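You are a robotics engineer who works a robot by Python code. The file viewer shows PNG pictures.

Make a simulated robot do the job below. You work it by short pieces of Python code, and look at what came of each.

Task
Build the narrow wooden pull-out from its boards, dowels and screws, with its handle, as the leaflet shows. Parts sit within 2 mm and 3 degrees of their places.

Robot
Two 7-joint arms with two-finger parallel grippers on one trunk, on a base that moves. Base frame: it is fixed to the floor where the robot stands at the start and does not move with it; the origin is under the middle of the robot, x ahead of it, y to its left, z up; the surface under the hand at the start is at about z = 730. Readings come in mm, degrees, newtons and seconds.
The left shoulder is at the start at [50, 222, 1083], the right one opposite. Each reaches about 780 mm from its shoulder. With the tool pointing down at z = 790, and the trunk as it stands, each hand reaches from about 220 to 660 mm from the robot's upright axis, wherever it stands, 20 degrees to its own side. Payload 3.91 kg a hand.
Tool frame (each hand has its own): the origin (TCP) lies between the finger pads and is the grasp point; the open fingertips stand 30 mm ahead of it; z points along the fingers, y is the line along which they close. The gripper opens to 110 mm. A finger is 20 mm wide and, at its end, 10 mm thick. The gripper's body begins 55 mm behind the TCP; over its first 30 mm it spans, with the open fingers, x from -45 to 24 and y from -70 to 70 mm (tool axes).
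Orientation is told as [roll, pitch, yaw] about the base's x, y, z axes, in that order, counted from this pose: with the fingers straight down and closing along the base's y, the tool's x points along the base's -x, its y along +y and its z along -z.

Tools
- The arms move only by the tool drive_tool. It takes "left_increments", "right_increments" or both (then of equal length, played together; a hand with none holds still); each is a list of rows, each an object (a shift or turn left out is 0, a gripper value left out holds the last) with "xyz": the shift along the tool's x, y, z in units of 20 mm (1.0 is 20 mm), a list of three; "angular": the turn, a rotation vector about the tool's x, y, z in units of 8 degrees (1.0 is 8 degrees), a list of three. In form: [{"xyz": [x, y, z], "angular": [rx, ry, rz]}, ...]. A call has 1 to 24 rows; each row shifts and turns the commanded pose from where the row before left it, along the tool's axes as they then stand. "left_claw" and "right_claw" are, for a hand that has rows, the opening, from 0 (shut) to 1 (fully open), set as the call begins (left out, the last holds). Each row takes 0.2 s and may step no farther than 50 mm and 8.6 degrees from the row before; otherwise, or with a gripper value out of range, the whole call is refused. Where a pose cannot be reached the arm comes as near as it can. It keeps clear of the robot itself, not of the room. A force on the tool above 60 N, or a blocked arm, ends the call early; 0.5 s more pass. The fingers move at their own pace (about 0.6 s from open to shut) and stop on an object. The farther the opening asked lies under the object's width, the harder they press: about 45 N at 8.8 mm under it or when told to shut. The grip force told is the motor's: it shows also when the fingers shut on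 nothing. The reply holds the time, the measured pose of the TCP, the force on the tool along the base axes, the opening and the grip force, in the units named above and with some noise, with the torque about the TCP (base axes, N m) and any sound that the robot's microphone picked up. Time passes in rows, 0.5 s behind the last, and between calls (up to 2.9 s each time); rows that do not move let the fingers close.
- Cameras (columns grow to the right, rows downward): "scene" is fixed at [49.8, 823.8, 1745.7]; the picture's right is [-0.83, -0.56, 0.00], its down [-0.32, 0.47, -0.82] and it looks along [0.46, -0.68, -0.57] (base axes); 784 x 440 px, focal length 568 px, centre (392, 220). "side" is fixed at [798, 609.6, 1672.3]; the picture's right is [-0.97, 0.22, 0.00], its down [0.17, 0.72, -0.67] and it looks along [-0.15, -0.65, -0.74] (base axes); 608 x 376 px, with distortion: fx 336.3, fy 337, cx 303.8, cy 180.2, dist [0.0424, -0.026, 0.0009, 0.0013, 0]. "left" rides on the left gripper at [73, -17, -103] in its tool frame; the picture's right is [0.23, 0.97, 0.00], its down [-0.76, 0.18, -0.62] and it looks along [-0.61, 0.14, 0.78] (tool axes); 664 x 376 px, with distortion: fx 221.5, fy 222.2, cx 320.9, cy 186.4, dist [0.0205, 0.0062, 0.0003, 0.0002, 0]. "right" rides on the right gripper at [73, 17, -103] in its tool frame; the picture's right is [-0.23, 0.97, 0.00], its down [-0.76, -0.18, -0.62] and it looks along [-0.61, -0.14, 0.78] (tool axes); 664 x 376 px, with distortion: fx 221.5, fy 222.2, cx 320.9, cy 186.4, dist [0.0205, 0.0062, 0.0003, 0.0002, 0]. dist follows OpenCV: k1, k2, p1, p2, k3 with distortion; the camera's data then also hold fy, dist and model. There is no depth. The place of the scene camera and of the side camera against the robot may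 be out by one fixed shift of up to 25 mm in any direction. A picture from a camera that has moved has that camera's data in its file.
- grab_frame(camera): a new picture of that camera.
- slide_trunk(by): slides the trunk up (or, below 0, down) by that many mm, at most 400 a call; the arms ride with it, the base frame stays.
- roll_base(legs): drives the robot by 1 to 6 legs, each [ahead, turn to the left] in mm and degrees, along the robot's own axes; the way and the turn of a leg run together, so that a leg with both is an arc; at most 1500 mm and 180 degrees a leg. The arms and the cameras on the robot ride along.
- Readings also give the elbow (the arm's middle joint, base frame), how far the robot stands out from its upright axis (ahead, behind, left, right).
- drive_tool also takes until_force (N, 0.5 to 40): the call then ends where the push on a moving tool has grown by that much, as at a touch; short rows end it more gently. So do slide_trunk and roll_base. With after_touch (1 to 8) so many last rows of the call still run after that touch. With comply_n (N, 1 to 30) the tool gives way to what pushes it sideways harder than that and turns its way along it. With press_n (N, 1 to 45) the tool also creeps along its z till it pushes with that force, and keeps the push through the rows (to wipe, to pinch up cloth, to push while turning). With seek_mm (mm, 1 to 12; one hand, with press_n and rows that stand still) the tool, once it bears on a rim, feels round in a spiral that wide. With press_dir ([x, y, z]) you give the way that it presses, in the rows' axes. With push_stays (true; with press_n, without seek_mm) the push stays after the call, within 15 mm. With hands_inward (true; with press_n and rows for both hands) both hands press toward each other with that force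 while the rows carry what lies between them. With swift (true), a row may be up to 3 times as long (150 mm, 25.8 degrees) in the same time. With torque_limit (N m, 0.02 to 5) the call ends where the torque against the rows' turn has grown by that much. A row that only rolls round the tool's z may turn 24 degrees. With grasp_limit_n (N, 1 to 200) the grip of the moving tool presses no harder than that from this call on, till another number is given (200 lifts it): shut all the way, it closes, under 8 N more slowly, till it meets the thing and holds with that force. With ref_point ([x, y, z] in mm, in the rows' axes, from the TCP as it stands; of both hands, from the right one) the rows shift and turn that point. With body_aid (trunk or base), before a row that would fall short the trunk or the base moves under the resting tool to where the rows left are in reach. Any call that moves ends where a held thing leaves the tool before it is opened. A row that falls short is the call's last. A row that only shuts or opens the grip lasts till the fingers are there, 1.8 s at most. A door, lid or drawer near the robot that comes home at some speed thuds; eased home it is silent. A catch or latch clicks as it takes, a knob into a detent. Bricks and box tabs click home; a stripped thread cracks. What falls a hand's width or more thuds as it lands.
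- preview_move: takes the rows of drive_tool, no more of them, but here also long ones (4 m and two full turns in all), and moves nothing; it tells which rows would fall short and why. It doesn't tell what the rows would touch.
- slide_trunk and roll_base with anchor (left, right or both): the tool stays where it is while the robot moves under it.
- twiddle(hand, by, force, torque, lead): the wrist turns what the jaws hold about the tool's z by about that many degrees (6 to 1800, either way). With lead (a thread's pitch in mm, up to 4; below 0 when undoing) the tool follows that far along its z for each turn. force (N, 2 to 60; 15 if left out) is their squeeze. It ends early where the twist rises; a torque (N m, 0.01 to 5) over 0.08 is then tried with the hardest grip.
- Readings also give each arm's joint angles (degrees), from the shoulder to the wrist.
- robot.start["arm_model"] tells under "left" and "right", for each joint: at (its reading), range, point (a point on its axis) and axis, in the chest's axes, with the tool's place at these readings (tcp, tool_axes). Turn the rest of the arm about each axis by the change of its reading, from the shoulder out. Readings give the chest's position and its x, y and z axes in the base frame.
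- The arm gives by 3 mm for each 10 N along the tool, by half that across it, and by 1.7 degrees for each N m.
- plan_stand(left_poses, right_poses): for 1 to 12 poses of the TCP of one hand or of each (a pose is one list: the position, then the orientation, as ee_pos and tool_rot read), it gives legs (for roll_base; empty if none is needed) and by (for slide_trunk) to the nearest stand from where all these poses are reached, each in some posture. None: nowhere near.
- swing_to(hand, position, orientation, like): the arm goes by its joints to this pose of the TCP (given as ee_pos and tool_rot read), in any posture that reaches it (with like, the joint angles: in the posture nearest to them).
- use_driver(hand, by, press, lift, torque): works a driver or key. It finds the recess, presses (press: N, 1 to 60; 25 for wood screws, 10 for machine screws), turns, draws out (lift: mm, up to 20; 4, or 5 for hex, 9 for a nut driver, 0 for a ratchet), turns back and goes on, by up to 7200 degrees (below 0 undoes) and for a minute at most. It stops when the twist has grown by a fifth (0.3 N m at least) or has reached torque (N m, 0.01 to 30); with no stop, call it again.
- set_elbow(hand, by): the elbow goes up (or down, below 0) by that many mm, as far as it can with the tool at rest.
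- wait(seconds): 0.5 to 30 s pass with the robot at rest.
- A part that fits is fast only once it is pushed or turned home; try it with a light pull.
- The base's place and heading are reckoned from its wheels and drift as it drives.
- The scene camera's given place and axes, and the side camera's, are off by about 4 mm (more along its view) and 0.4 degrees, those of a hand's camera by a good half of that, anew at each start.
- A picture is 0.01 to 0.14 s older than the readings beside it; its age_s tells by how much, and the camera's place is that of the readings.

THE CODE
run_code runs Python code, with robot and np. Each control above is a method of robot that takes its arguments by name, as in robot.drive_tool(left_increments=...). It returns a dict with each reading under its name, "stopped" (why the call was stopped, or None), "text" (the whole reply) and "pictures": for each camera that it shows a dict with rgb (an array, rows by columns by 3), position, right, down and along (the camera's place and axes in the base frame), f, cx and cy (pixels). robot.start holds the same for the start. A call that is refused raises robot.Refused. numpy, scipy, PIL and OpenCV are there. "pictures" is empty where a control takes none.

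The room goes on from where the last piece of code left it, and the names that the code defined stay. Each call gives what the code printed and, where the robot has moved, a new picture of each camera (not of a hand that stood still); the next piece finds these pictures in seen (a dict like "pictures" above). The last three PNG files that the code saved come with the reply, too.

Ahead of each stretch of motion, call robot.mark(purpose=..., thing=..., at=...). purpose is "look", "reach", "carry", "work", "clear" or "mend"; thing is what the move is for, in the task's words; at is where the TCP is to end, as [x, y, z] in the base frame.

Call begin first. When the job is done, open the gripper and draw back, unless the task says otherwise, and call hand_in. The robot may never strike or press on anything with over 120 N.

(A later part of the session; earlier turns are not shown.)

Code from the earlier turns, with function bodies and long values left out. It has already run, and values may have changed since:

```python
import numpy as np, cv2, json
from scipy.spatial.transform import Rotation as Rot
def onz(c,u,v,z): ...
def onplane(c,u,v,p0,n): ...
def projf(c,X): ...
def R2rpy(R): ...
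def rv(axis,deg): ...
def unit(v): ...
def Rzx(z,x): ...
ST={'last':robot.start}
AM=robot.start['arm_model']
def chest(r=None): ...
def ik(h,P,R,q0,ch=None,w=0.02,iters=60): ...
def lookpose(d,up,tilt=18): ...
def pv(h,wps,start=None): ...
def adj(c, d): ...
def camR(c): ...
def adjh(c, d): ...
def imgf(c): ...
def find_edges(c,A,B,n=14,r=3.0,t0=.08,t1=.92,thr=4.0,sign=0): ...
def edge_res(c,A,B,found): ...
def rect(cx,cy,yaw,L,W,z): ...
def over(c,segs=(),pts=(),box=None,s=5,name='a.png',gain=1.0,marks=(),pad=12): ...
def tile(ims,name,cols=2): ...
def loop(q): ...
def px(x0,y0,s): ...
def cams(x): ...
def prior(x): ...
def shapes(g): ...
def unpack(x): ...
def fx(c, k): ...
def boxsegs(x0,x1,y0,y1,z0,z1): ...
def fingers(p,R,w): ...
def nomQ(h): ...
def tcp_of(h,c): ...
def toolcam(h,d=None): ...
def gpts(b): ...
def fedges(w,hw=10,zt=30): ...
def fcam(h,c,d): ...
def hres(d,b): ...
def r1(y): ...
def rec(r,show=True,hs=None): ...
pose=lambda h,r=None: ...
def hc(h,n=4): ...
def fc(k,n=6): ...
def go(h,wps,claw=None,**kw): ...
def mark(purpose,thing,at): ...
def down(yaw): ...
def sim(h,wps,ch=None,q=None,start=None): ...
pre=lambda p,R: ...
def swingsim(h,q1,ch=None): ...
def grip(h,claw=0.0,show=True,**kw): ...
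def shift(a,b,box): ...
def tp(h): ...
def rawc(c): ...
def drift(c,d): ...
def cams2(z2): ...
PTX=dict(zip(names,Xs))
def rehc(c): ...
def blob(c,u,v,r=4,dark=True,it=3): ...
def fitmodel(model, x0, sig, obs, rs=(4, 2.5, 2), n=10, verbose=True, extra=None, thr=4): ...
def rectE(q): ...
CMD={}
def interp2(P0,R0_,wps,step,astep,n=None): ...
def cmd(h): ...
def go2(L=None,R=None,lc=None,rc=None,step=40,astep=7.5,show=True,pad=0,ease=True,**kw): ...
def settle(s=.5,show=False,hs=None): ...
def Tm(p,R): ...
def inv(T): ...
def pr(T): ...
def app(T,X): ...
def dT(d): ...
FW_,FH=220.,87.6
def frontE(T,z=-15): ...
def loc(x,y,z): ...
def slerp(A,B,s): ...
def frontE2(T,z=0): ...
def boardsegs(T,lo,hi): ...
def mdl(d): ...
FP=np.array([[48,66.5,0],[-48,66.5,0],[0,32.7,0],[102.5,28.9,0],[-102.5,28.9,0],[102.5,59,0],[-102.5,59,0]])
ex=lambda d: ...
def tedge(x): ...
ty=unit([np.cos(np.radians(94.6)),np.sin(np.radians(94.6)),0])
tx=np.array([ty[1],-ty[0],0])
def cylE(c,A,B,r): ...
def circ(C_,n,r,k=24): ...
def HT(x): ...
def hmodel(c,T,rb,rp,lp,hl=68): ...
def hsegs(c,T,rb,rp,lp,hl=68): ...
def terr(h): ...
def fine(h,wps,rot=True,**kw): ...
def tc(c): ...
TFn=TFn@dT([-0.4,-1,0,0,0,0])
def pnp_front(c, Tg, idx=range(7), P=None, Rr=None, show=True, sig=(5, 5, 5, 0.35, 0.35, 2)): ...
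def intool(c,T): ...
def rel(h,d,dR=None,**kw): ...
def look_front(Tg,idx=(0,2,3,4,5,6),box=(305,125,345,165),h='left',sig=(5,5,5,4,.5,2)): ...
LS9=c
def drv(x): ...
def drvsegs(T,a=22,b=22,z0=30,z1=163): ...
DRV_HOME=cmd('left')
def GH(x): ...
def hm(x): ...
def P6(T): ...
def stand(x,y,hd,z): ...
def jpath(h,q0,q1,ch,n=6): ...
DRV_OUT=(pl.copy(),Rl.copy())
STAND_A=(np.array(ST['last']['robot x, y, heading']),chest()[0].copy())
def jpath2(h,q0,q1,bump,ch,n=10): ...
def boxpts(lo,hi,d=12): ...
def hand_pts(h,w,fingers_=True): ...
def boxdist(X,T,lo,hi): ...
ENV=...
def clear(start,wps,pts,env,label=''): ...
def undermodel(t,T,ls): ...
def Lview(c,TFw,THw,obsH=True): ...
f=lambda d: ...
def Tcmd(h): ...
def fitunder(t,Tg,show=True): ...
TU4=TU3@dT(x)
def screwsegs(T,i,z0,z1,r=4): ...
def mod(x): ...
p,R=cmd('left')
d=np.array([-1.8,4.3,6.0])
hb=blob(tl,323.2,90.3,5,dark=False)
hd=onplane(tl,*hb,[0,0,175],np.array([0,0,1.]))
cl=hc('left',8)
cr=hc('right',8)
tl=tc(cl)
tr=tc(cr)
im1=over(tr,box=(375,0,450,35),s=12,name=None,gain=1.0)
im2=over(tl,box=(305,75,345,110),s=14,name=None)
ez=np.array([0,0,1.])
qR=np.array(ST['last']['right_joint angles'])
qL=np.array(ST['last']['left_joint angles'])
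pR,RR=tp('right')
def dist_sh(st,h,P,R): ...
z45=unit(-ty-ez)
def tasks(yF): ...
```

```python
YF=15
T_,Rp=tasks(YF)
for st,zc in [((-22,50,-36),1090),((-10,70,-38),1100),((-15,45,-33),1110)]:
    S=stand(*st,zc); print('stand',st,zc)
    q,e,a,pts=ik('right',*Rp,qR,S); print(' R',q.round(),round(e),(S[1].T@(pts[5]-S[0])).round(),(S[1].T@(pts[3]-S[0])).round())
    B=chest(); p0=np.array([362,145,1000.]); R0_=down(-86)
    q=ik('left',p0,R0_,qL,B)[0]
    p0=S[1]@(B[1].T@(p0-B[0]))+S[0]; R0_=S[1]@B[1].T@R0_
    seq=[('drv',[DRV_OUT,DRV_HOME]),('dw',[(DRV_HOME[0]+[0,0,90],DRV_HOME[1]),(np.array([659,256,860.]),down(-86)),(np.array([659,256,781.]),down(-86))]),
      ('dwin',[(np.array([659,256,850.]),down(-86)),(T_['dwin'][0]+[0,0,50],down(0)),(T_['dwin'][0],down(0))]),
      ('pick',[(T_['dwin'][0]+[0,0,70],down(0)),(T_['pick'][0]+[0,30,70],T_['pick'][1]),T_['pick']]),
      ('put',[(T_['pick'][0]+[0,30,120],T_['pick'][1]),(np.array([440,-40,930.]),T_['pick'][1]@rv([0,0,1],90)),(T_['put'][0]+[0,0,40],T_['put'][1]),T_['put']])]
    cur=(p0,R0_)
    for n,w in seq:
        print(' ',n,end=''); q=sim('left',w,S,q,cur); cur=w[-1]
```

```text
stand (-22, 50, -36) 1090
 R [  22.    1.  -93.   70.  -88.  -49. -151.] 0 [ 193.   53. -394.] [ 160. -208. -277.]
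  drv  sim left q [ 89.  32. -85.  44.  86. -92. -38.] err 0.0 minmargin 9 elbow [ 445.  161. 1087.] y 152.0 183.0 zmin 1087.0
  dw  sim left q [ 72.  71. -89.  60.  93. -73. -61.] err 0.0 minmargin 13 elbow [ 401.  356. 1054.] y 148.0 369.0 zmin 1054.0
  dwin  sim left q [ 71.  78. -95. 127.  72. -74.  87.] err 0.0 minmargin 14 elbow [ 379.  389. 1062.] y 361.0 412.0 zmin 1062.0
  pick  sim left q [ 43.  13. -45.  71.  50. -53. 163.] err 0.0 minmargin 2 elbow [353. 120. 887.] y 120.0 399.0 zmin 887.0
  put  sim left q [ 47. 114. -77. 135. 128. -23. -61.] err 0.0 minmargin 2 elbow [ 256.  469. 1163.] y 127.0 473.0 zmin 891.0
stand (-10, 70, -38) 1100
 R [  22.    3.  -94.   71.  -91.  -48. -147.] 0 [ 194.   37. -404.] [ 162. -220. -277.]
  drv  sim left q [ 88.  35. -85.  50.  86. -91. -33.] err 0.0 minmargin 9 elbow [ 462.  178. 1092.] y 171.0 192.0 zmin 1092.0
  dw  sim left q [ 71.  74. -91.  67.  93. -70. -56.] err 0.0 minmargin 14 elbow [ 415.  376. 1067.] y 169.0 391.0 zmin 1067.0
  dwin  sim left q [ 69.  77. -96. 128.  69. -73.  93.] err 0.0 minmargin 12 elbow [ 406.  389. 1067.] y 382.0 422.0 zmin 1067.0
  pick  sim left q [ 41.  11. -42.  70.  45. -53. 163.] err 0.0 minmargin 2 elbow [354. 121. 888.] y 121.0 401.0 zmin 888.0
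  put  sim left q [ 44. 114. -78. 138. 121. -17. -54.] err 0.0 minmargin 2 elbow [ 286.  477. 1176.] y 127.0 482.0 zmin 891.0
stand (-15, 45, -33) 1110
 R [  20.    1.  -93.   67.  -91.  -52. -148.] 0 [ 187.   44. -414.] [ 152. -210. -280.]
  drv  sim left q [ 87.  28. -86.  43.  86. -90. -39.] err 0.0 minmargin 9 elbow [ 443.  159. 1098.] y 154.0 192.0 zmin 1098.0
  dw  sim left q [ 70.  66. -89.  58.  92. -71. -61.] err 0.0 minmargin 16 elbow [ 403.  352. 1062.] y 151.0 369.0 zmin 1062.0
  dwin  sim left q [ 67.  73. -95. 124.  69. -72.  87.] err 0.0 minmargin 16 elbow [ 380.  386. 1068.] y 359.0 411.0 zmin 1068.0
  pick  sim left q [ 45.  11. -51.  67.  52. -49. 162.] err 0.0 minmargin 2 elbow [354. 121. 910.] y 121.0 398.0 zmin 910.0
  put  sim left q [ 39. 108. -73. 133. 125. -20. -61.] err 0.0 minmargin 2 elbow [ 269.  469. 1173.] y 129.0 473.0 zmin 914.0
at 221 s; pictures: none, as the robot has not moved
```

```python
th=28; c_,s_=np.cos(np.radians(th)),np.sin(np.radians(th))
zp=-ez*c_-ty*s_; Rpick=Rzx(zp,ty); zq=-ty*c_-ez*s_; Rput=Rzx(zq,ez)
o=TFn[:3,3]+tx*5.5+ty*(YF-102)
Ppick=np.array([465.3,-282.6,751.5])-zp*22; Pput=o+ty*102.5-tx*37.5+[0,0,140]-zq*22
mid=Rpick@Rot.from_rotvec(Rot.from_matrix(Rpick.T@Rput).as_rotvec()*.5).as_matrix(); axr=Rot.from_matrix(Rpick.T@Rput).as_rotvec(); axr/=np.linalg.norm(axr); axr*=np.sign(axr[2]); print(axr)
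for st,zc in [((-22,50,-36),1090),((-10,70,-38),1100)]:
    S=stand(*st,zc); print('stand',st,zc)
    B=chest(); p0=np.array([362,145,1000.]); R0_=down(-86)
    q=ik('left',p0,R0_,qL,B)[0]
    p0=S[1]@(B[1].T@(p0-B[0]))+S[0]; R0_=S[1]@B[1].T@R0_
    seq=[('drv',[DRV_OUT,DRV_HOME]),('dw',[(DRV_HOME[0]+[0,0,90],DRV_HOME[1]),(np.array([659,256,860.]),down(-86)),(np.array([659,256,781.]),down(-86))]),
      ('dwin',[(np.array([659,256,850.]),down(-86)),(T_['dwin'][0]+[0,0,50],down(-86)),(T_['dwin'][0],down(-86))]),
      ('pick',[(T_['dwin'][0]+[0,0,70],down(-86)),(Ppick+[0,30,70],Rpick),(Ppick,Rpick)]),
      ('put',[(Ppick+[0,30,120],Rpick),(np.array([450,-60,930.]),Rpick@rv(axr,90)),(Pput+[0,0,45],Rput),(Pput,Rput)])]
    cur=(p0,R0_)
    for n,w in seq:
        print(' ',n,end=''); q=sim('left',w,S,q,cur); cur=w[-1]
print(ST['last']['text'])
```

```text
[-0.29  0.    0.96]
stand (-22, 50, -36) 1090
  drv  sim left q [ 89.  32. -85.  44.  86. -92. -38.] err 0.0 minmargin 9 elbow [ 445.  161. 1087.] y 152.0 183.0 zmin 1087.0
  dw  sim left q [ 72.  71. -89.  60.  93. -73. -61.] err 0.0 minmargin 13 elbow [ 401.  356. 1054.] y 148.0 369.0 zmin 1054.0
  dwin  sim left q [ 71.  78. -95. 127.  72. -73.   1.] err 0.0 minmargin 14 elbow [ 379.  388. 1062.] y 361.0 412.0 zmin 1062.0
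  pick  sim left q [ 70.  17. -86.  65.  74. -52.  -1.] err 0.0 minmargin 13 elbow [411.  97. 993.] y 97.0 399.0 zmin 993.0
  put  sim left q [   6.  122.  -61.  131.   44.   36. -159.] err 3.6 minmargin 2 elbow [ 299.  415. 1234.] y 106.0 480.0 zmin 1004.0
stand (-10, 70, -38) 1100
  drv  sim left q [ 88.  35. -85.  50.  86. -91. -33.] err 0.0 minmargin 9 elbow [ 462.  178. 1092.] y 171.0 192.0 zmin 1092.0
  dw  sim left q [ 71.  74. -91.  67.  93. -70. -56.] err 0.0 minmargin 14 elbow [ 415.  376. 1067.] y 169.0 391.0 zmin 1067.0
  dwin  sim left q [ 69.  77. -96. 128.  69. -73.   7.] err 0.0 minmargin 12 elbow [ 406.  389. 1067.] y 382.0 422.0 zmin 1067.0
  pick  sim left q [ 69.  16. -86.  64.  72. -51.   1.] err 0.0 minmargin 11 elbow [421.  97. 998.] y 97.0 401.0 zmin 998.0
  put  sim left q [  10.  119.  -66.  134.   48.   32. -164.] err 5.6 minmargin 2 elbow [ 319.  435. 1230.] y 106.0 485.0 zmin 988.0
t: 221.2
left_ee_pos: [362.3, 145.3, 915.0]
left_tool_rot: [0.1, -0.6, -85.3]
left_ft_force: [0.0, 0.2, -3.9]
left_ft_torque: [-0.03, 0.02, 0.02]
left_grip_width: 41.7
left_grasp_force: 45.6
left_joint angles: [91.4, 34.4, -83.0, 93.1, 91.6, -97.1, -18.3]
left_elbow: [231.3, 400.6, 1067.1]
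right_ee_pos: [341.2, 79.8, 701.4]
right_tool_rot: [91.6, -0.4, -85.8]
right_ft_force: [0.3, -0.3, -2.9]
right_ft_torque: [-0.06, 0.11, 0.01]
right_grip_width: 10.9
right_grasp_force: 45.2
right_joint angles: [23.2, 4.0, -77.1, 72.6, -76.8, -59.0, -162.2]
right_elbow: [13.2, -172.0, 787.2]
trunk travel left (down, up): [-300.0, 183.0]
robot x, y, heading: [-125.6, 74.8, -8.0]
stands out: [532.0, 293.0, 439.0, 293.0]
chest position: [-124.3, 73.6, 1056.6]
chest axes: [[0.9903, -0.1391, -0.0005], [0.1391, 0.9903, -0.0001], [0.0005, 0.0, 1.0]]
stops so far: 1
turned: 0.0
stopped: the driver has come to a stand: the screw is home, or wants a harder push
at 221 s; pictures: none, as the robot has not moved
```

```python
CMD.pop('left',None); pL,RL=cmd('left'); pR,RR=cmd('right'); print(pR,tp('right')[0])
wl=[(pL+[0,0,22],RL),(np.array([385,150,1005.]),down(-62))]
wr=[(pR+[0,0,.5],RR),(pR+ty*(YF-102)+[0,0,2.5],RR)]
print(pv('left',wl),pv('right',wr))
mark('carry','front with its handle along the table edge; driver lifted out',wr[-1][0])
r=go2(L=wl,R=wr,step=22)
cl=hc('left',6); cr=hc('right',6)
```

```text
[342.49  78.65 701.74] [342.91  79.72 701.94]
every row is in reach every row is in reach
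t=222.9 stopped=None
  L p=[ 384.7  149.2 1005.1] rpy=[ -0.   -0.1 -61.9] F=[0.4, 0.4, -2.9] T=[0.0, 0.01, 0.03] w=41.7 g=44.9 q=[103, 30, -84, 81, 100, -104, -1] el=[233, 382, 1118]
  R p=[350.   -7.7 705.4] rpy=[ 91.8  -0.5 -85.8] F=[-0.1, 0.4, -3.5] T=[-0.04, 0.16, -0.01] w=10.9 g=45.1 q=[24, 18, -75, 83, -75, -55, -159] el=[4, -244, 795]
  | stops so far: 1
  err left [ 0.25  0.83 -0.06] 0.1
  err right [-0.52 -0.39 -1.18] 0.19
at 223 s; pictures: scene, right, left, side
```

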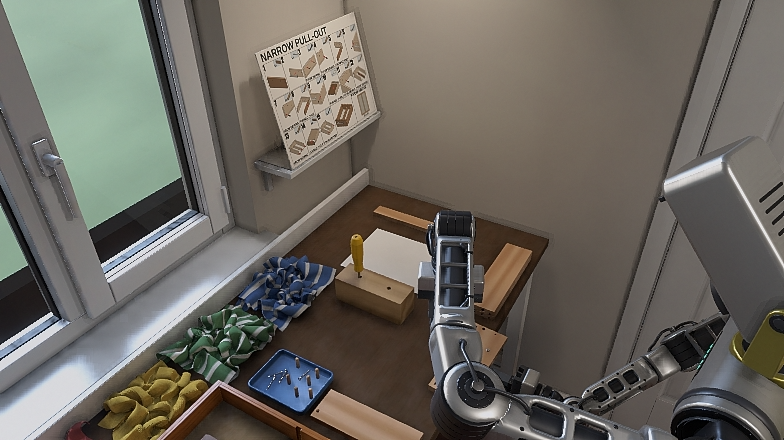

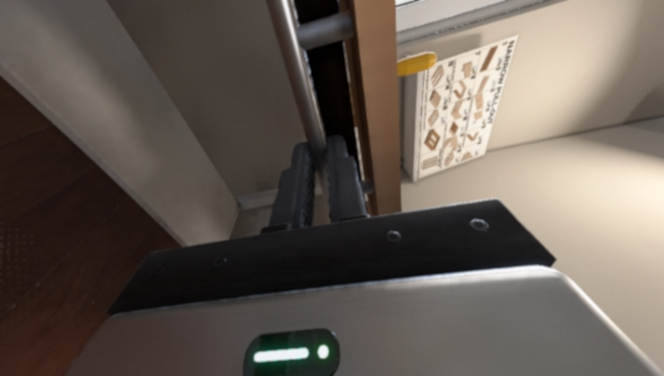

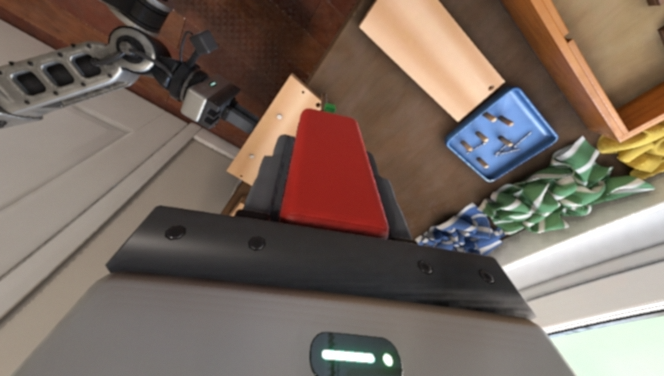

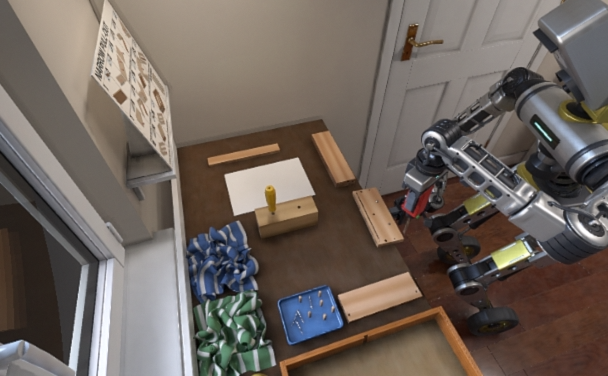

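```python
mark('carry','electric driver back to its stand',DRV_HOME[0])
r=rec(robot.roll_base(legs=[[85,0],[25,-29]],anchor='right')); CMD.clear()
print(r['robot x, y, heading'],r['chest position'])
cl=hc('left',6); cr=hc('right',6)
```

```text
t=230.1 stopped=None
  L p=[ 467.2 -129.1 1005.5] rpy=[ -0.1  -0.3 -91.2] F=[-0.2, 0.2, -4.1] T=[-0.02, -0.03, -0.01] w=41.7 g=44.6 q=[103, 31, -83, 82, 99, -104, -2] el=[446, 153, 1118]
  R p=[351.8  -9.  703.7] rpy=[ 91.4  -0.2 -86.3] F=[-0.1, 0.0, -2.9] T=[-0.05, 0.1, 0.01] w=10.9 g=45.1 q=[20, 5, -90, 82, -84, -46, -162] el=[-29, -221, 777]
  | stops so far: 1
[-17.2, 52.0, -37.2] [-14.7, 52.7, 1056.4]
at 230 s; pictures: scene, left, side
```

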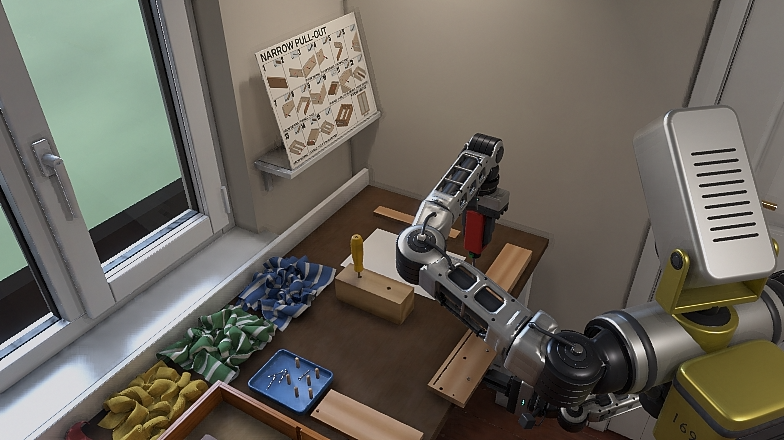

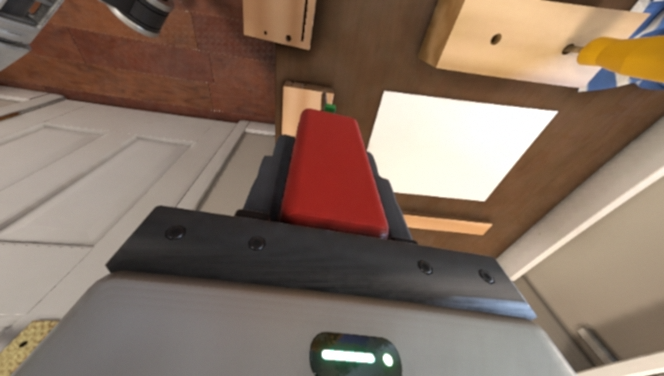

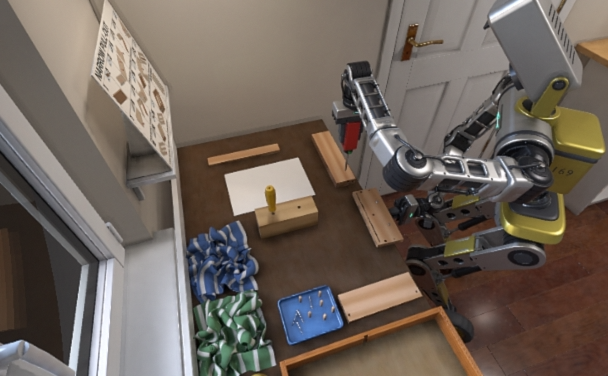

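```python
hb=blob(cl,496,38.5,7); print('hole',hb,onz(cl,*hb,799))
Tg=Tm(*tp('right'))@TU4; print(P6(Tg))
def fmod(x):
    T=Tg@dT(x); return {'top':tuple(app(T,[[-110,FH,0],[-70,FH,0]])),'bot':tuple(app(T,[[-110,0,0],[-70,0,0]])),'end':tuple(app(T,[[-110,2,0],[-110,FH-2,0]]))}
T1,hb1=pnp_front(cl,Tg,idx=(4,6),sig=(6,6,2,1,.7,1))
print(P6(T1))
over(cl,segs=[app(T1,[[0,0,0],[-110,0,0],[-110,FH,0],[0,FH,0]]),[np.array([381,100,729])+ty*-100,np.array([381,100,729])+ty*-500]],box=(230,0,400,150),s=7,name='a.png',gain=1.5)
over(tc(cr),box=(260,0,420,220),s=5,name='b.png',gain=2.5)
```

```text
hole [495.    38.89] [648.43 -45.51 799.  ]
[442.6986718653516, 12.47128033032536, 749.2592060051544, -179.6537120983888, -0.08423561125217668, -86.04759619520955]
pnp [-1.74  1.74 -0.78 -0.22 -0.16  1.37] res px [[7.4, 0.3], [-0.1, -0.1]]
[441.0848454092628, 10.617819363237523, 748.4687440504867, -179.43332212108183, 0.06913623452135621, -84.68005137104045]
at 230 s; pictures: a.png, b.png
```

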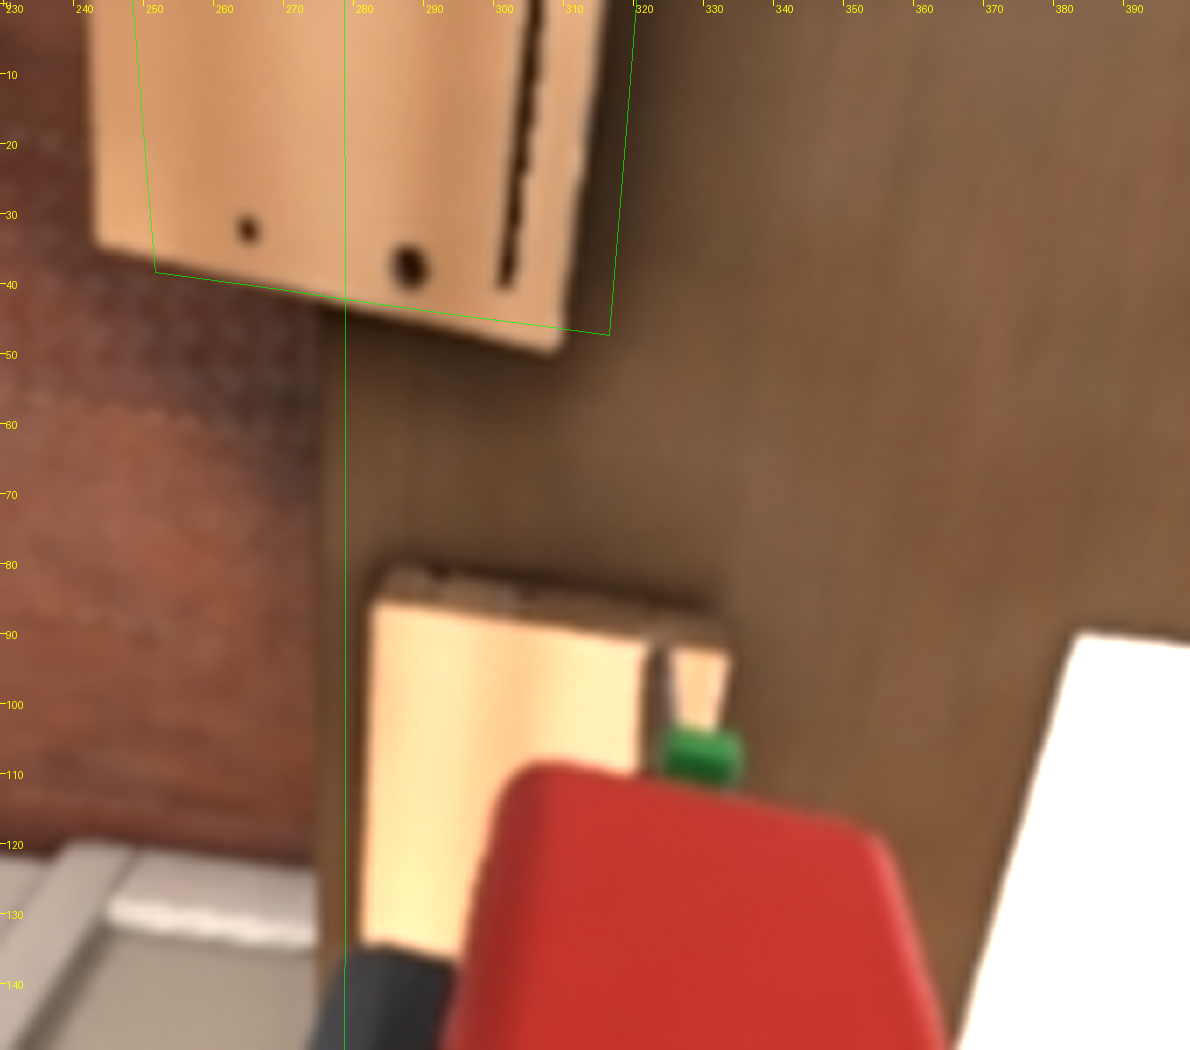

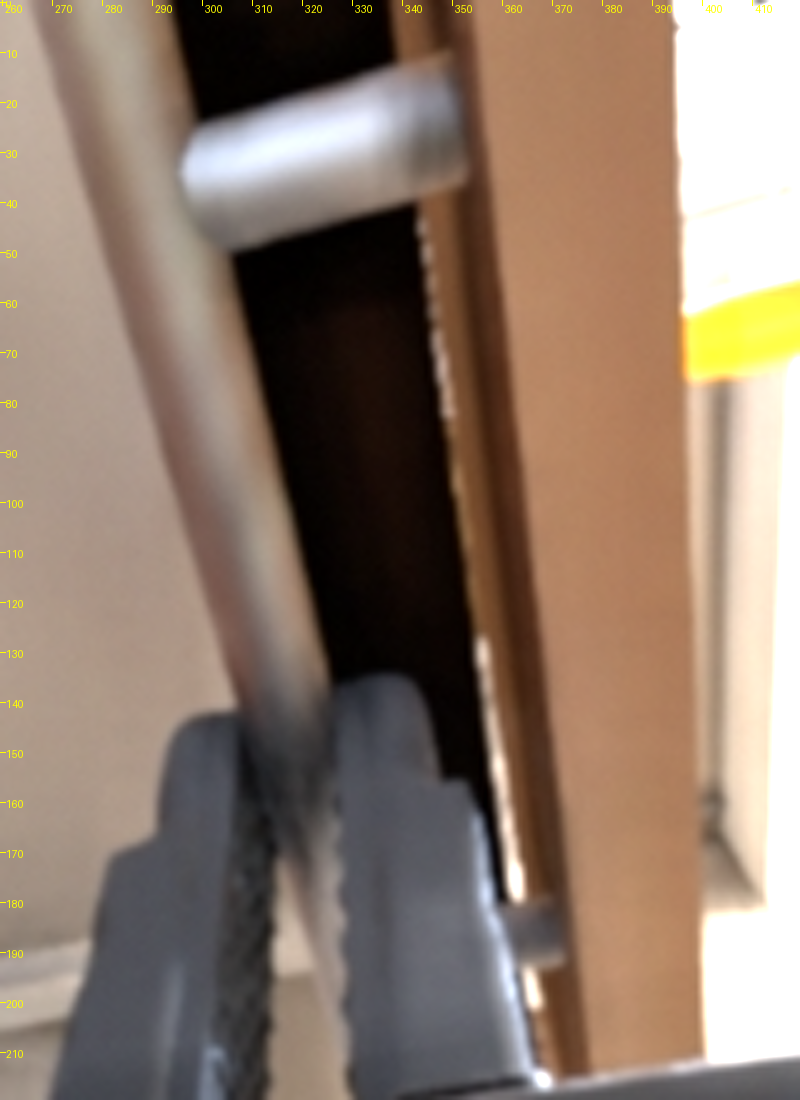

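```python
A=onz(cl,*blob(cl,288,38,6),748); Bq=onz(cl,*blob(cl,265,32.5,4),748); print(A,Bq,np.linalg.norm(A-Bq),np.degrees(np.arctan2(*(A-Bq)[[1,0]])))
Tg2=Tg.copy(); Tg2[:3,3]+=A-app(Tg,FP[4])
Tg=Tg2
obs=[(cl,'top',(0.05,.9)),(cl,'bot',(0.05,.95)),(cl,'end',(.05,.95))]
hA=blob(cl,288,38,6); hB=blob(cl,265,32.5,4)
x=fitmodel(fmod,np.zeros(6),(8,8,3,1.5,1,4),obs,rs=(5,3,2),extra=lambda x:((projf(cl,app(Tg@dT(x),FP[[4,6]]))-np.array([hA,hB]))/.25).ravel())
T1=Tg@dT(x); print(P6(T1))
e0=np.array([381,100,729.])
def emod(x): return {'e':(e0+ty*-210+tx*x[0],e0+ty*-520+tx*x[1])}
xe=fitmodel(emod,[-5,-5],(10,10),[(cl,'e',(0,1))],rs=(5,3,2),thr=1.5,n=30)
over(cl,segs=[app(T1,[[0,0,0],[-110,0,0],[-110,FH,0],[0,FH,0]]),list(emod(xe)['e'])],box=(230,0,400,150),s=7,name='a.png',gain=1.5)
print('edge in board frame',app(inv(T1),np.array(emod(xe)['e'])))
# right camera: board in tool frame
tr=tc(cr)
def rmod(x):
    T=TU4@dT(x); E={'e0':tuple(app(T,[[60,FH,0],[-70,FH,0]])),'e1':tuple(app(T,[[60,FH,-15],[-70,FH,-15]]))}
    E['b0'],E['b1']=cylE(tr,app(T,[60,66.3,-45]),app(T,[12,66.3,-45]),6)
    E['p0'],E['p1']=cylE(tr,app(T,[48,66.3,-37]),app(T,[48,66.3,-20]),5)
    return E
xr=fitmodel(rmod,np.zeros(6),(2,2,2,3,1,4),[(tr,k,(.05,.95)) for k in('e0','e1','b0','b1','p0','p1')],rs=(6,4,2.5),thr=2)
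TU5=TU4@dT(xr); print(P6(Tm(*tp('right'))@TU5))
over(tr,segs=[list(v) for v in rmod(xr).values()],box=(260,0,420,220),s=4,name='b.png',gain=2.5)
```

```text
[411.96 -95.85 748.  ] [381.46 -96.65 748.  ] 30.50770734169012 1.5136013011710545
fit [-1.85 -6.47  3.18 -0.16  0.78 -3.22] [('top', 8, 0.11, 0.08), ('bot', 10, 0.13, 0.1), ('end', 10, -0.19, 0.08)]
[440.43872992118895, 7.01478836788861, 751.2485583571046, -179.46705615547788, -0.8387927957620521, -89.26974375818487]
fit [ -4.81 -12.61] [('e', 25, 0.04, 0.85)]
edge in board frame [[-115.77   49.09  -23.49]
 [-425.56   36.    -28.15]]
fit [-1.97 -0.22  2.23 -1.73  0.36 -1.77] [('e0', 8, -0.06, 0.76), ('e1', 9, -0.05, 0.12), ('b0', 10, -0.09, 0.19), ('b1', 9, 0.17, 0.58), ('p0', 10, 0.32, 0.06), ('p1', 10, -0.29, 0.15)]
[443.03651581166935, 10.5201098206276, 751.4895061833621, -177.92060034212932, -0.40770388476732594, -87.82865599409776]
at 230 s; pictures: a.png, b.png
```

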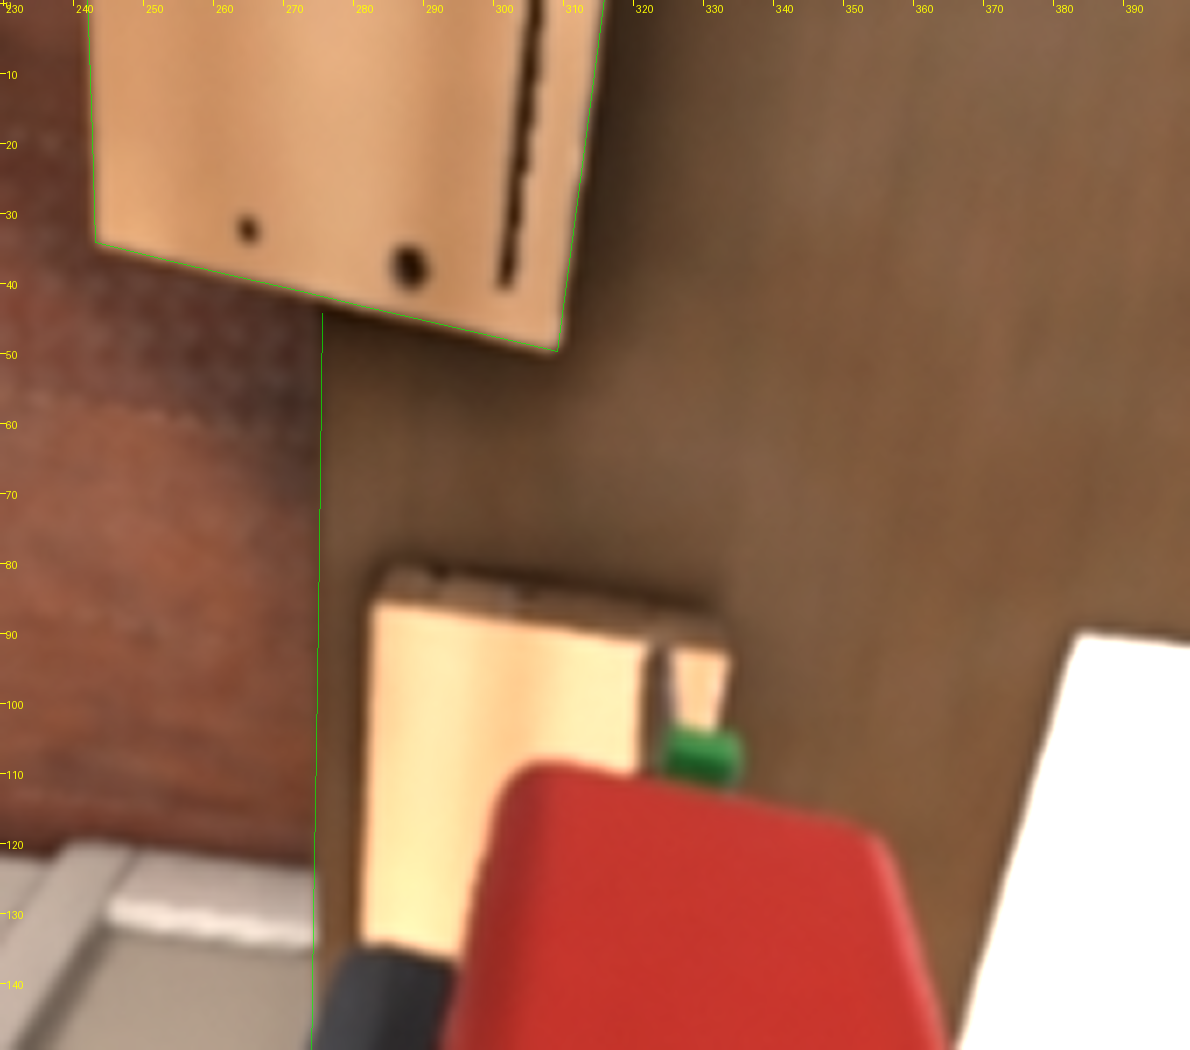

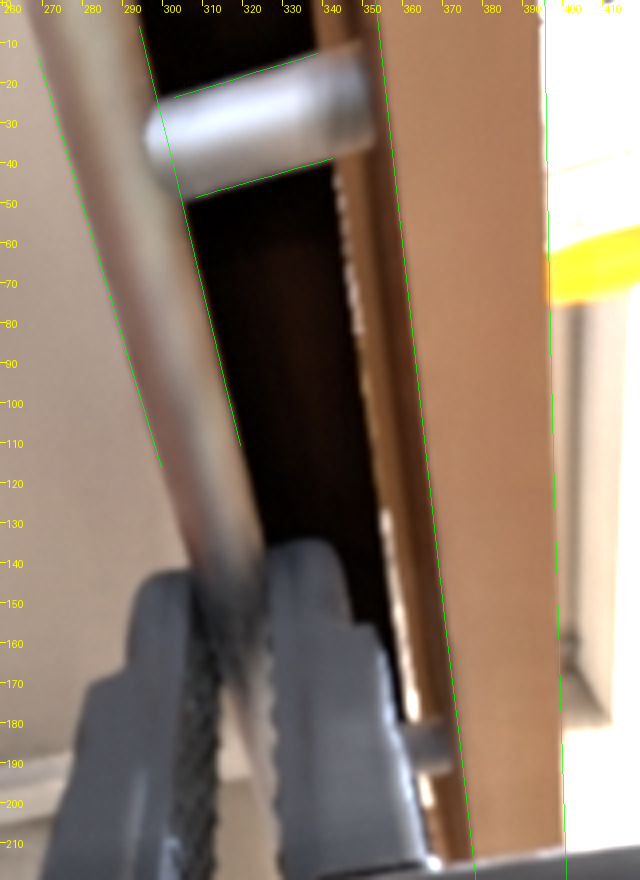

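```python
pR,RR=cmd('right'); Tb=Tm(pR,RR)@TU5
yawb=np.degrees(np.arctan2(Tb[1,0],Tb[0,0]))+2.4; Xn=np.array([np.cos(np.radians(yawb)),np.sin(np.radians(yawb)),0]); Rb=np.stack([Xn,np.cross(ez,Xn),ez],1)
c0=app(Tb,[0,54,-15]); c1=c0-Rb[:,1]*5.3; c1[2]=732.5
Tn=Tm(c1-Rb@np.array([0,54,-15.]),Rb); wr=[pr(Tn@inv(TU5))]; print(c0,P6(Tn),wr[0][0]-pR,R2rpy(wr[0][1]))
Rd=down(-87.2); Pd=np.array([648.4,-45.5,799+24])-Rd@np.array([2.2,-.4,168.5])
wl=[(Pd,Rd)]
print(pv('left',wl),pv('right',wr))
r=go2(L=wl,R=wr,step=30)
cl=hc('left',8); tl=tc(cl); over(tl,box=(300,65,350,110),s=14,name='a.png')
```

```text
[389.66   8.38 734.54] [448.7706250817184, 13.101836229167372, 747.5, 180.0, 0.0, -85.42865599409777] [ 4.93 -1.02 -0.74] [ 89.37   0.26 -83.91]
every row is in reach every row is in reach
t=232.1 stopped=None
  L p=[647.6 -48.5 989.4] rpy=[  0.3   0.1 -87.5] F=[-0.5, -0.3, -2.3] T=[-0.02, 0.0, 0.02] w=41.7 g=44.6 q=[101, 31, -86, 43, 90, -103, -39] el=[446, 152, 1109]
  R p=[355.4  -8.  702.5] rpy=[ 89.5  -0.1 -84.1] F=[-1.7, 0.8, -2.7] T=[-0.03, 0.1, 0.05] w=10.9 g=45.2 q=[21, 6, -89, 82, -81, -42, -163] el=[-27, -227, 781]
  | stops so far: 1
  err left [1.35 0.87 2.1 ] 0.41
  err right [ 1.27 -2.09  0.38] 0.42
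at 232 s; pictures: scene, right, left, side, a.png
```

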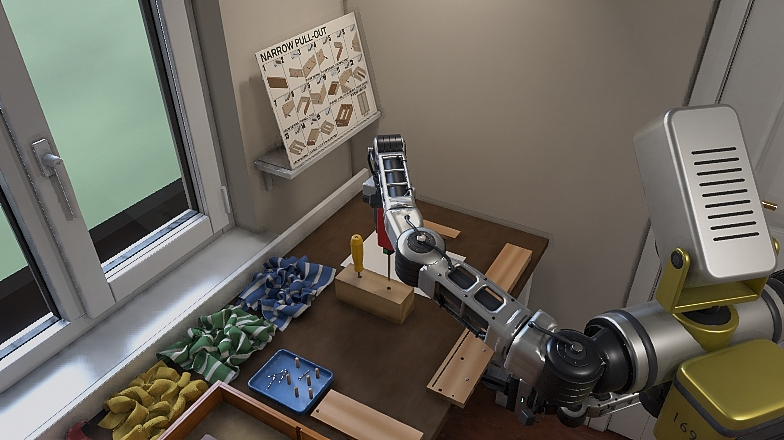

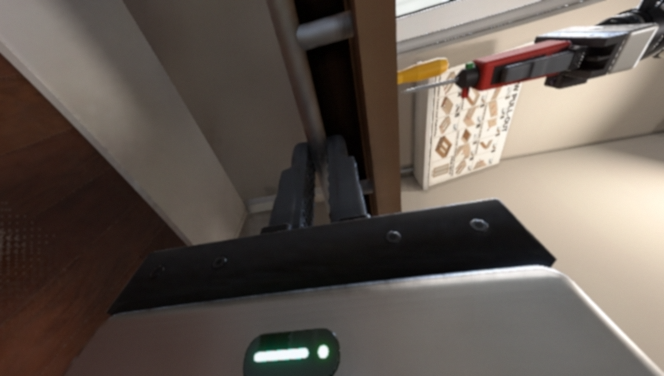

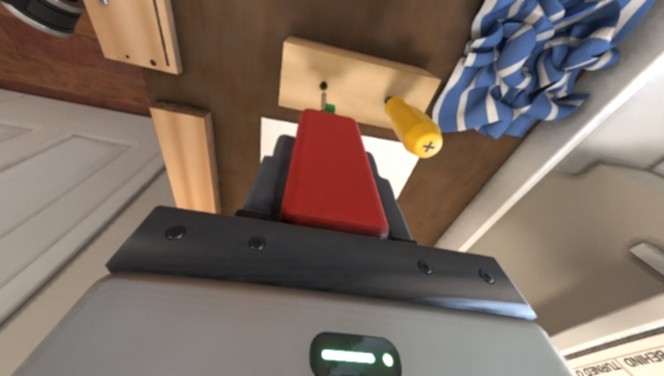

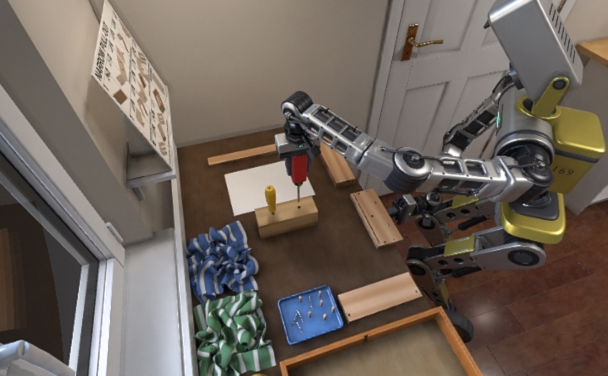

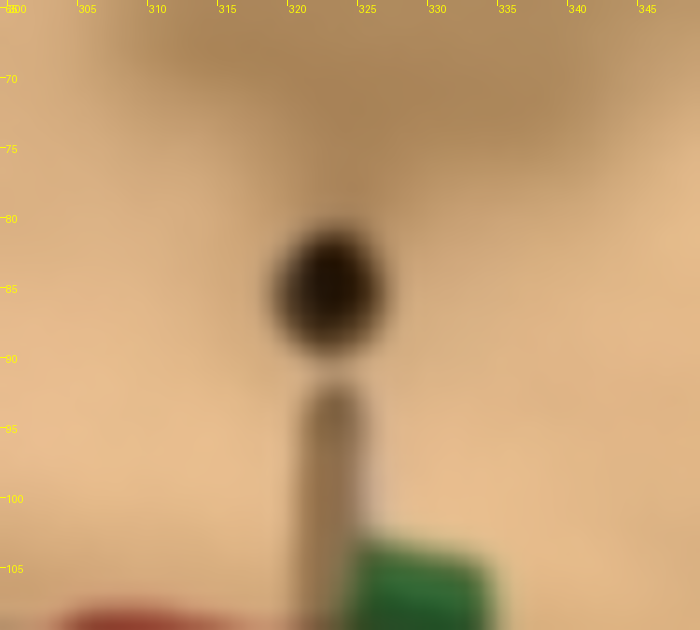

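```python
hb=blob(tl,323,85.5,6); hd=onplane(tl,*hb,[0,0,191.5],ez); print(hb,hd)
d=np.array([hd[0]-2.2,hd[1]+.4,0])
p,R=cmd('left')
r=go('left',[(p+R@(d+[0,0,16]),R),(p+R@(d+[0,0,72]),R)],step=16)
print(cmd('left')[0])
r=rel('left',[0,0,14],step=3,ease=False,until_force=2.5)
settle(.5,True)
```

```text
[323.14  85.3 ] [  2.84  -0.37 191.5 ]
t=233.8 stopped=None
  L p=[648.9 -47.7 919.9] rpy=[  0.1   0.3 -87.5] F=[0.0, 2.2, -1.6] T=[0.15, 0.08, 0.03] w=41.7 g=44.5 q=[93, 34, -86, 48, 88, -97, -36] el=[454, 163, 1074]
  | stops so far: 1
  err left [ 0.04  0.69 -0.4 ] 0.4
[648.9  -47.04 919.5 ]
t=235.1 stopped=None
  L p=[648.2 -46.7 906.1] rpy=[  0.2   0.1 -87.5] F=[-0.9, 0.5, -2.4] T=[0.02, 0.08, -0.01] w=41.7 g=45.1 q=[92, 35, -86, 50, 87, -95, -36] el=[455, 166, 1069]
  | stops so far: 1
  err left [ 0.7  -0.37 -0.58] 0.31
t=235.6 stopped=None
  L p=[648.2 -46.7 906.1] rpy=[  0.2   0.1 -87.5] F=[-0.4, 0.4, -2.2] T=[0.03, 0.07, -0.02] w=41.7 g=45.0 q=[92, 35, -86, 50, 87, -95, -36] el=[455, 166, 1069]
  R p=[356.5 -10.5 703.3] rpy=[ 89.1   0.2 -83.7] F=[-2.4, 1.4, -5.2] T=[-0.09, 0.11, -0.02] w=10.9 g=44.9 q=[21, 6, -89, 83, -80, -42, -163] el=[-32, -229, 779]
  | stops so far: 1
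at 236 s; pictures: scene, left, side
```

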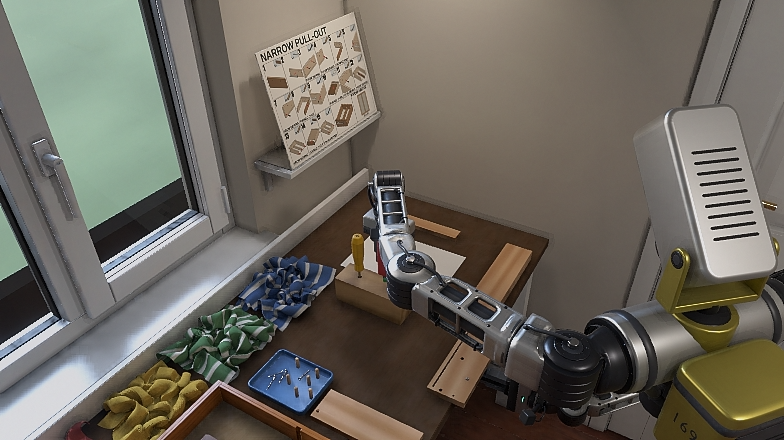

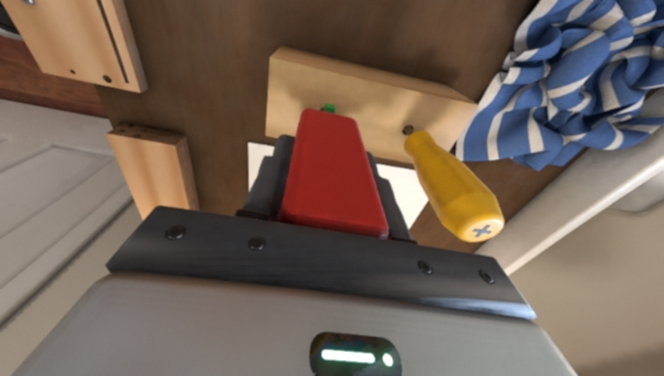

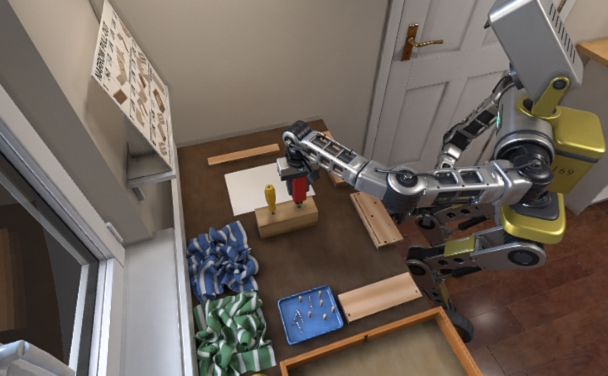

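```python
r=rel('left',[0,0,2.5],step=1.3,ease=False,until_force=2.0)
p,R=cmd('right'); mark('carry','front down on the table edge',p+[0,0,-4])
r=go('right',[(p-tx*.6+[0,0,-1],R),(p-tx*.6+[0,0,-6],R)],step=1.3,ease=False,until_force=7)
settle(.6,True); print(ST['last']['left_mean force'],ST['last']['right_mean force'])
cr=hc('right',6); over(tc(cr),box=(260,0,420,220),s=4,name='b.png',gain=2.5)
```

```text
t=236.5 stopped=stopped in row 2 (left hand): the force on the tool changed by as much as was asked; the commanded pose now lies on the row's line, as far along as the tool got
  L p=[648.1 -46.7 906.1] rpy=[  0.2   0.  -87.5] F=[-0.2, 0.1, -1.2] T=[0.03, 0.04, -0.03] w=41.7 g=45.2 q=[92, 35, -86, 50, 87, -95, -36] el=[451, 168, 1069]
  | stops so far: 1 | stopped in row 2 (left hand): the force on the tool changed by as much as was asked; the commanded pose now lies on the row's line, as far along as the tool got
  err left [ 0.82 -0.35 -3.11] 0.35
t=238.2 stopped=stopped in row 5 (right hand): the force on the tool changed by as much as was asked; the commanded pose now lies on the row's line, as far along as the tool got
  R p=[355.   -8.6 700.1] rpy=[ 89.3   0.1 -83.7] F=[0.3, 0.6, 0.5] T=[-0.08, -0.09, 0.02] w=10.9 g=45.7 q=[21, 6, -89, 82, -81, -42, -162] el=[-32, -229, 779]
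  | stops so far: 1 | stopped in row 5 (right hand): the force on the tool changed by as much as was asked; the commanded pose now lies on the row's line, as far along as the tool got
  err right [ 1.11 -1.46 -3.23] 0.26
t=238.8 stopped=None
  L p=[648.1 -46.6 906.1] rpy=[  0.2   0.  -87.5] F=[0.8, 0.7, -3.2] T=[0.04, 0.02, 0.04] w=41.7 g=44.8 q=[92, 35, -86, 50, 87, -95, -36] el=[451, 168, 1069]
  R p=[355.7  -9.6 701.6] rpy=[ 89.3   0.2 -83.8] F=[0.3, 0.7, 0.3] T=[-0.06, -0.05, -0.02] w=10.9 g=44.9 q=[21, 6, -89, 82, -81, -42, -162] el=[-30, -228, 781]
  | stops so far: 1
[-0.65, -0.16, -2.63] [0.61, -0.39, -0.28]
at 239 s; pictures: scene, side, b.png
```

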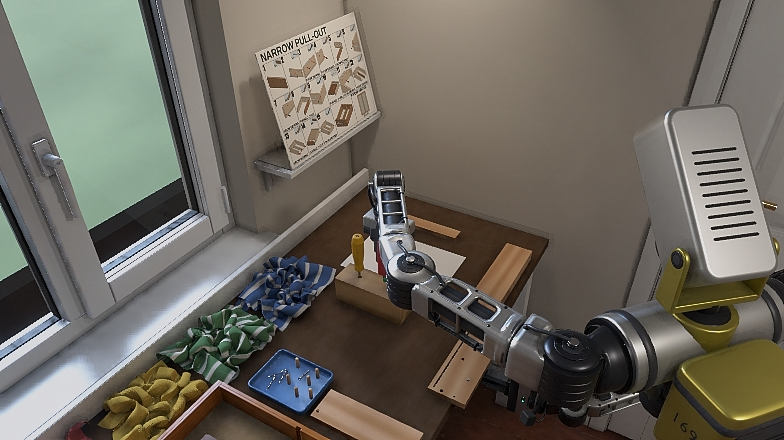

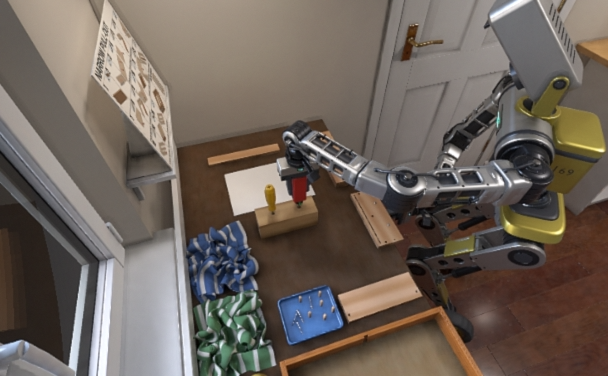

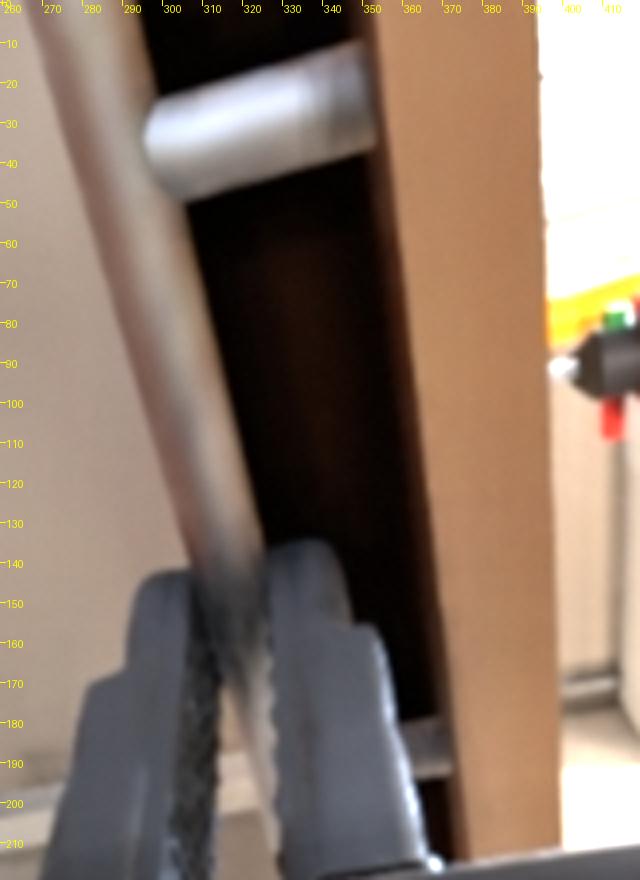

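```python
CMD.clear(); pL,RL=cmd('left'); pR,RR=cmd('right')
DRV_HOME2=(pL.copy(),RL.copy()); STAND_D=(ST['last']['robot x, y, heading'],ST['last']['chest position'])
Rsq=Rzx(Rb[:,1]*-1,Rb[:,0]); print(R2rpy(Rsq),R2rpy(RR))
fw=Rsq[:,2]
wr1=[(pR-fw*32,Rsq)]; wr2=[(pR-fw*32+[0,0,19.5],Rsq)]; wr3=[(pR+fw*15+[0,0,19.5],Rsq)]
wl1=[(pL+[0,0,92],RL)]; wl2=[(np.array([655,90,975.]),RL)]; wl3=[(np.array([661,246,850.]),down(-87))]
print(pv('right',wr1+wr2+wr3),pv('left',wl1+wl2+wl3))
mark('clear','electric driver and handle bar',wl1[0][0])
r=rec(robot.drive_tool(left_increments=[{'xyz':[0,0,0]}],right_increments=[{'xyz':[0,0,0]}],left_claw=.6,right_claw=.15))
r=go2(L=wl1,R=wr1,step=30)
```

```text
[ 90.     0.   -85.43] [ 89.3    0.17 -83.81]
right hand would fall short: row 1 (row 1: the arm would meet the robot's body; short by 7.0 mm and 0.0 degrees; another posture of the arm reaches the last pose; with body_aid the robot looks for a place from which the rows are in reach) every row is in reach
t=239.4 stopped=None
  L p=[648.2 -46.8 906.4] rpy=[  0.2  -0.  -87.5] F=[0.6, 0.3, -0.5] T=[-0.02, 0.0, -0.01] w=65.8 g=0.0 q=[92, 35, -86, 50, 87, -95, -36] el=[454, 166, 1070]
  R p=[355.8  -9.5 701.5] rpy=[ 89.3   0.2 -83.8] F=[0.0, 0.0, 0.4] T=[0.01, 0.01, 0.0] w=16.8 g=0.1 q=[21, 6, -89, 82, -81, -42, -162] el=[-31, -228, 782]
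  | stops so far: 1
t=240.6 stopped=None
  L p=[646.  -47.5 991.2] rpy=[  0.2   0.  -87.4] F=[0.3, 0.3, 0.5] T=[0.03, 0.0, 0.0] w=65.8 g=0.1 q=[100, 31, -83, 42, 87, -105, -39] el=[451, 152, 1107]
  R p=[330.8 -12.4 700.4] rpy=[ 89.3   0.2 -84.7] F=[-0.3, -0.2, 0.1] T=[-0.01, 0.04, 0.01] w=16.8 g=0.1 q=[19, 9, -90, 87, -82, -44, -164] el=[-51, -235, 777]
  | right hand out of reach, approached as far as the arm can: row 4 (row 4: the arm would meet the robot's body; short by 5.0 mm and 0.0 degrees) | stops so far: 1
  err left [2.11 0.88 6.91] 0.04
  err right [-6.94  0.19  1.24] 1.07
at 241 s; pictures: scene, right, left, side
```

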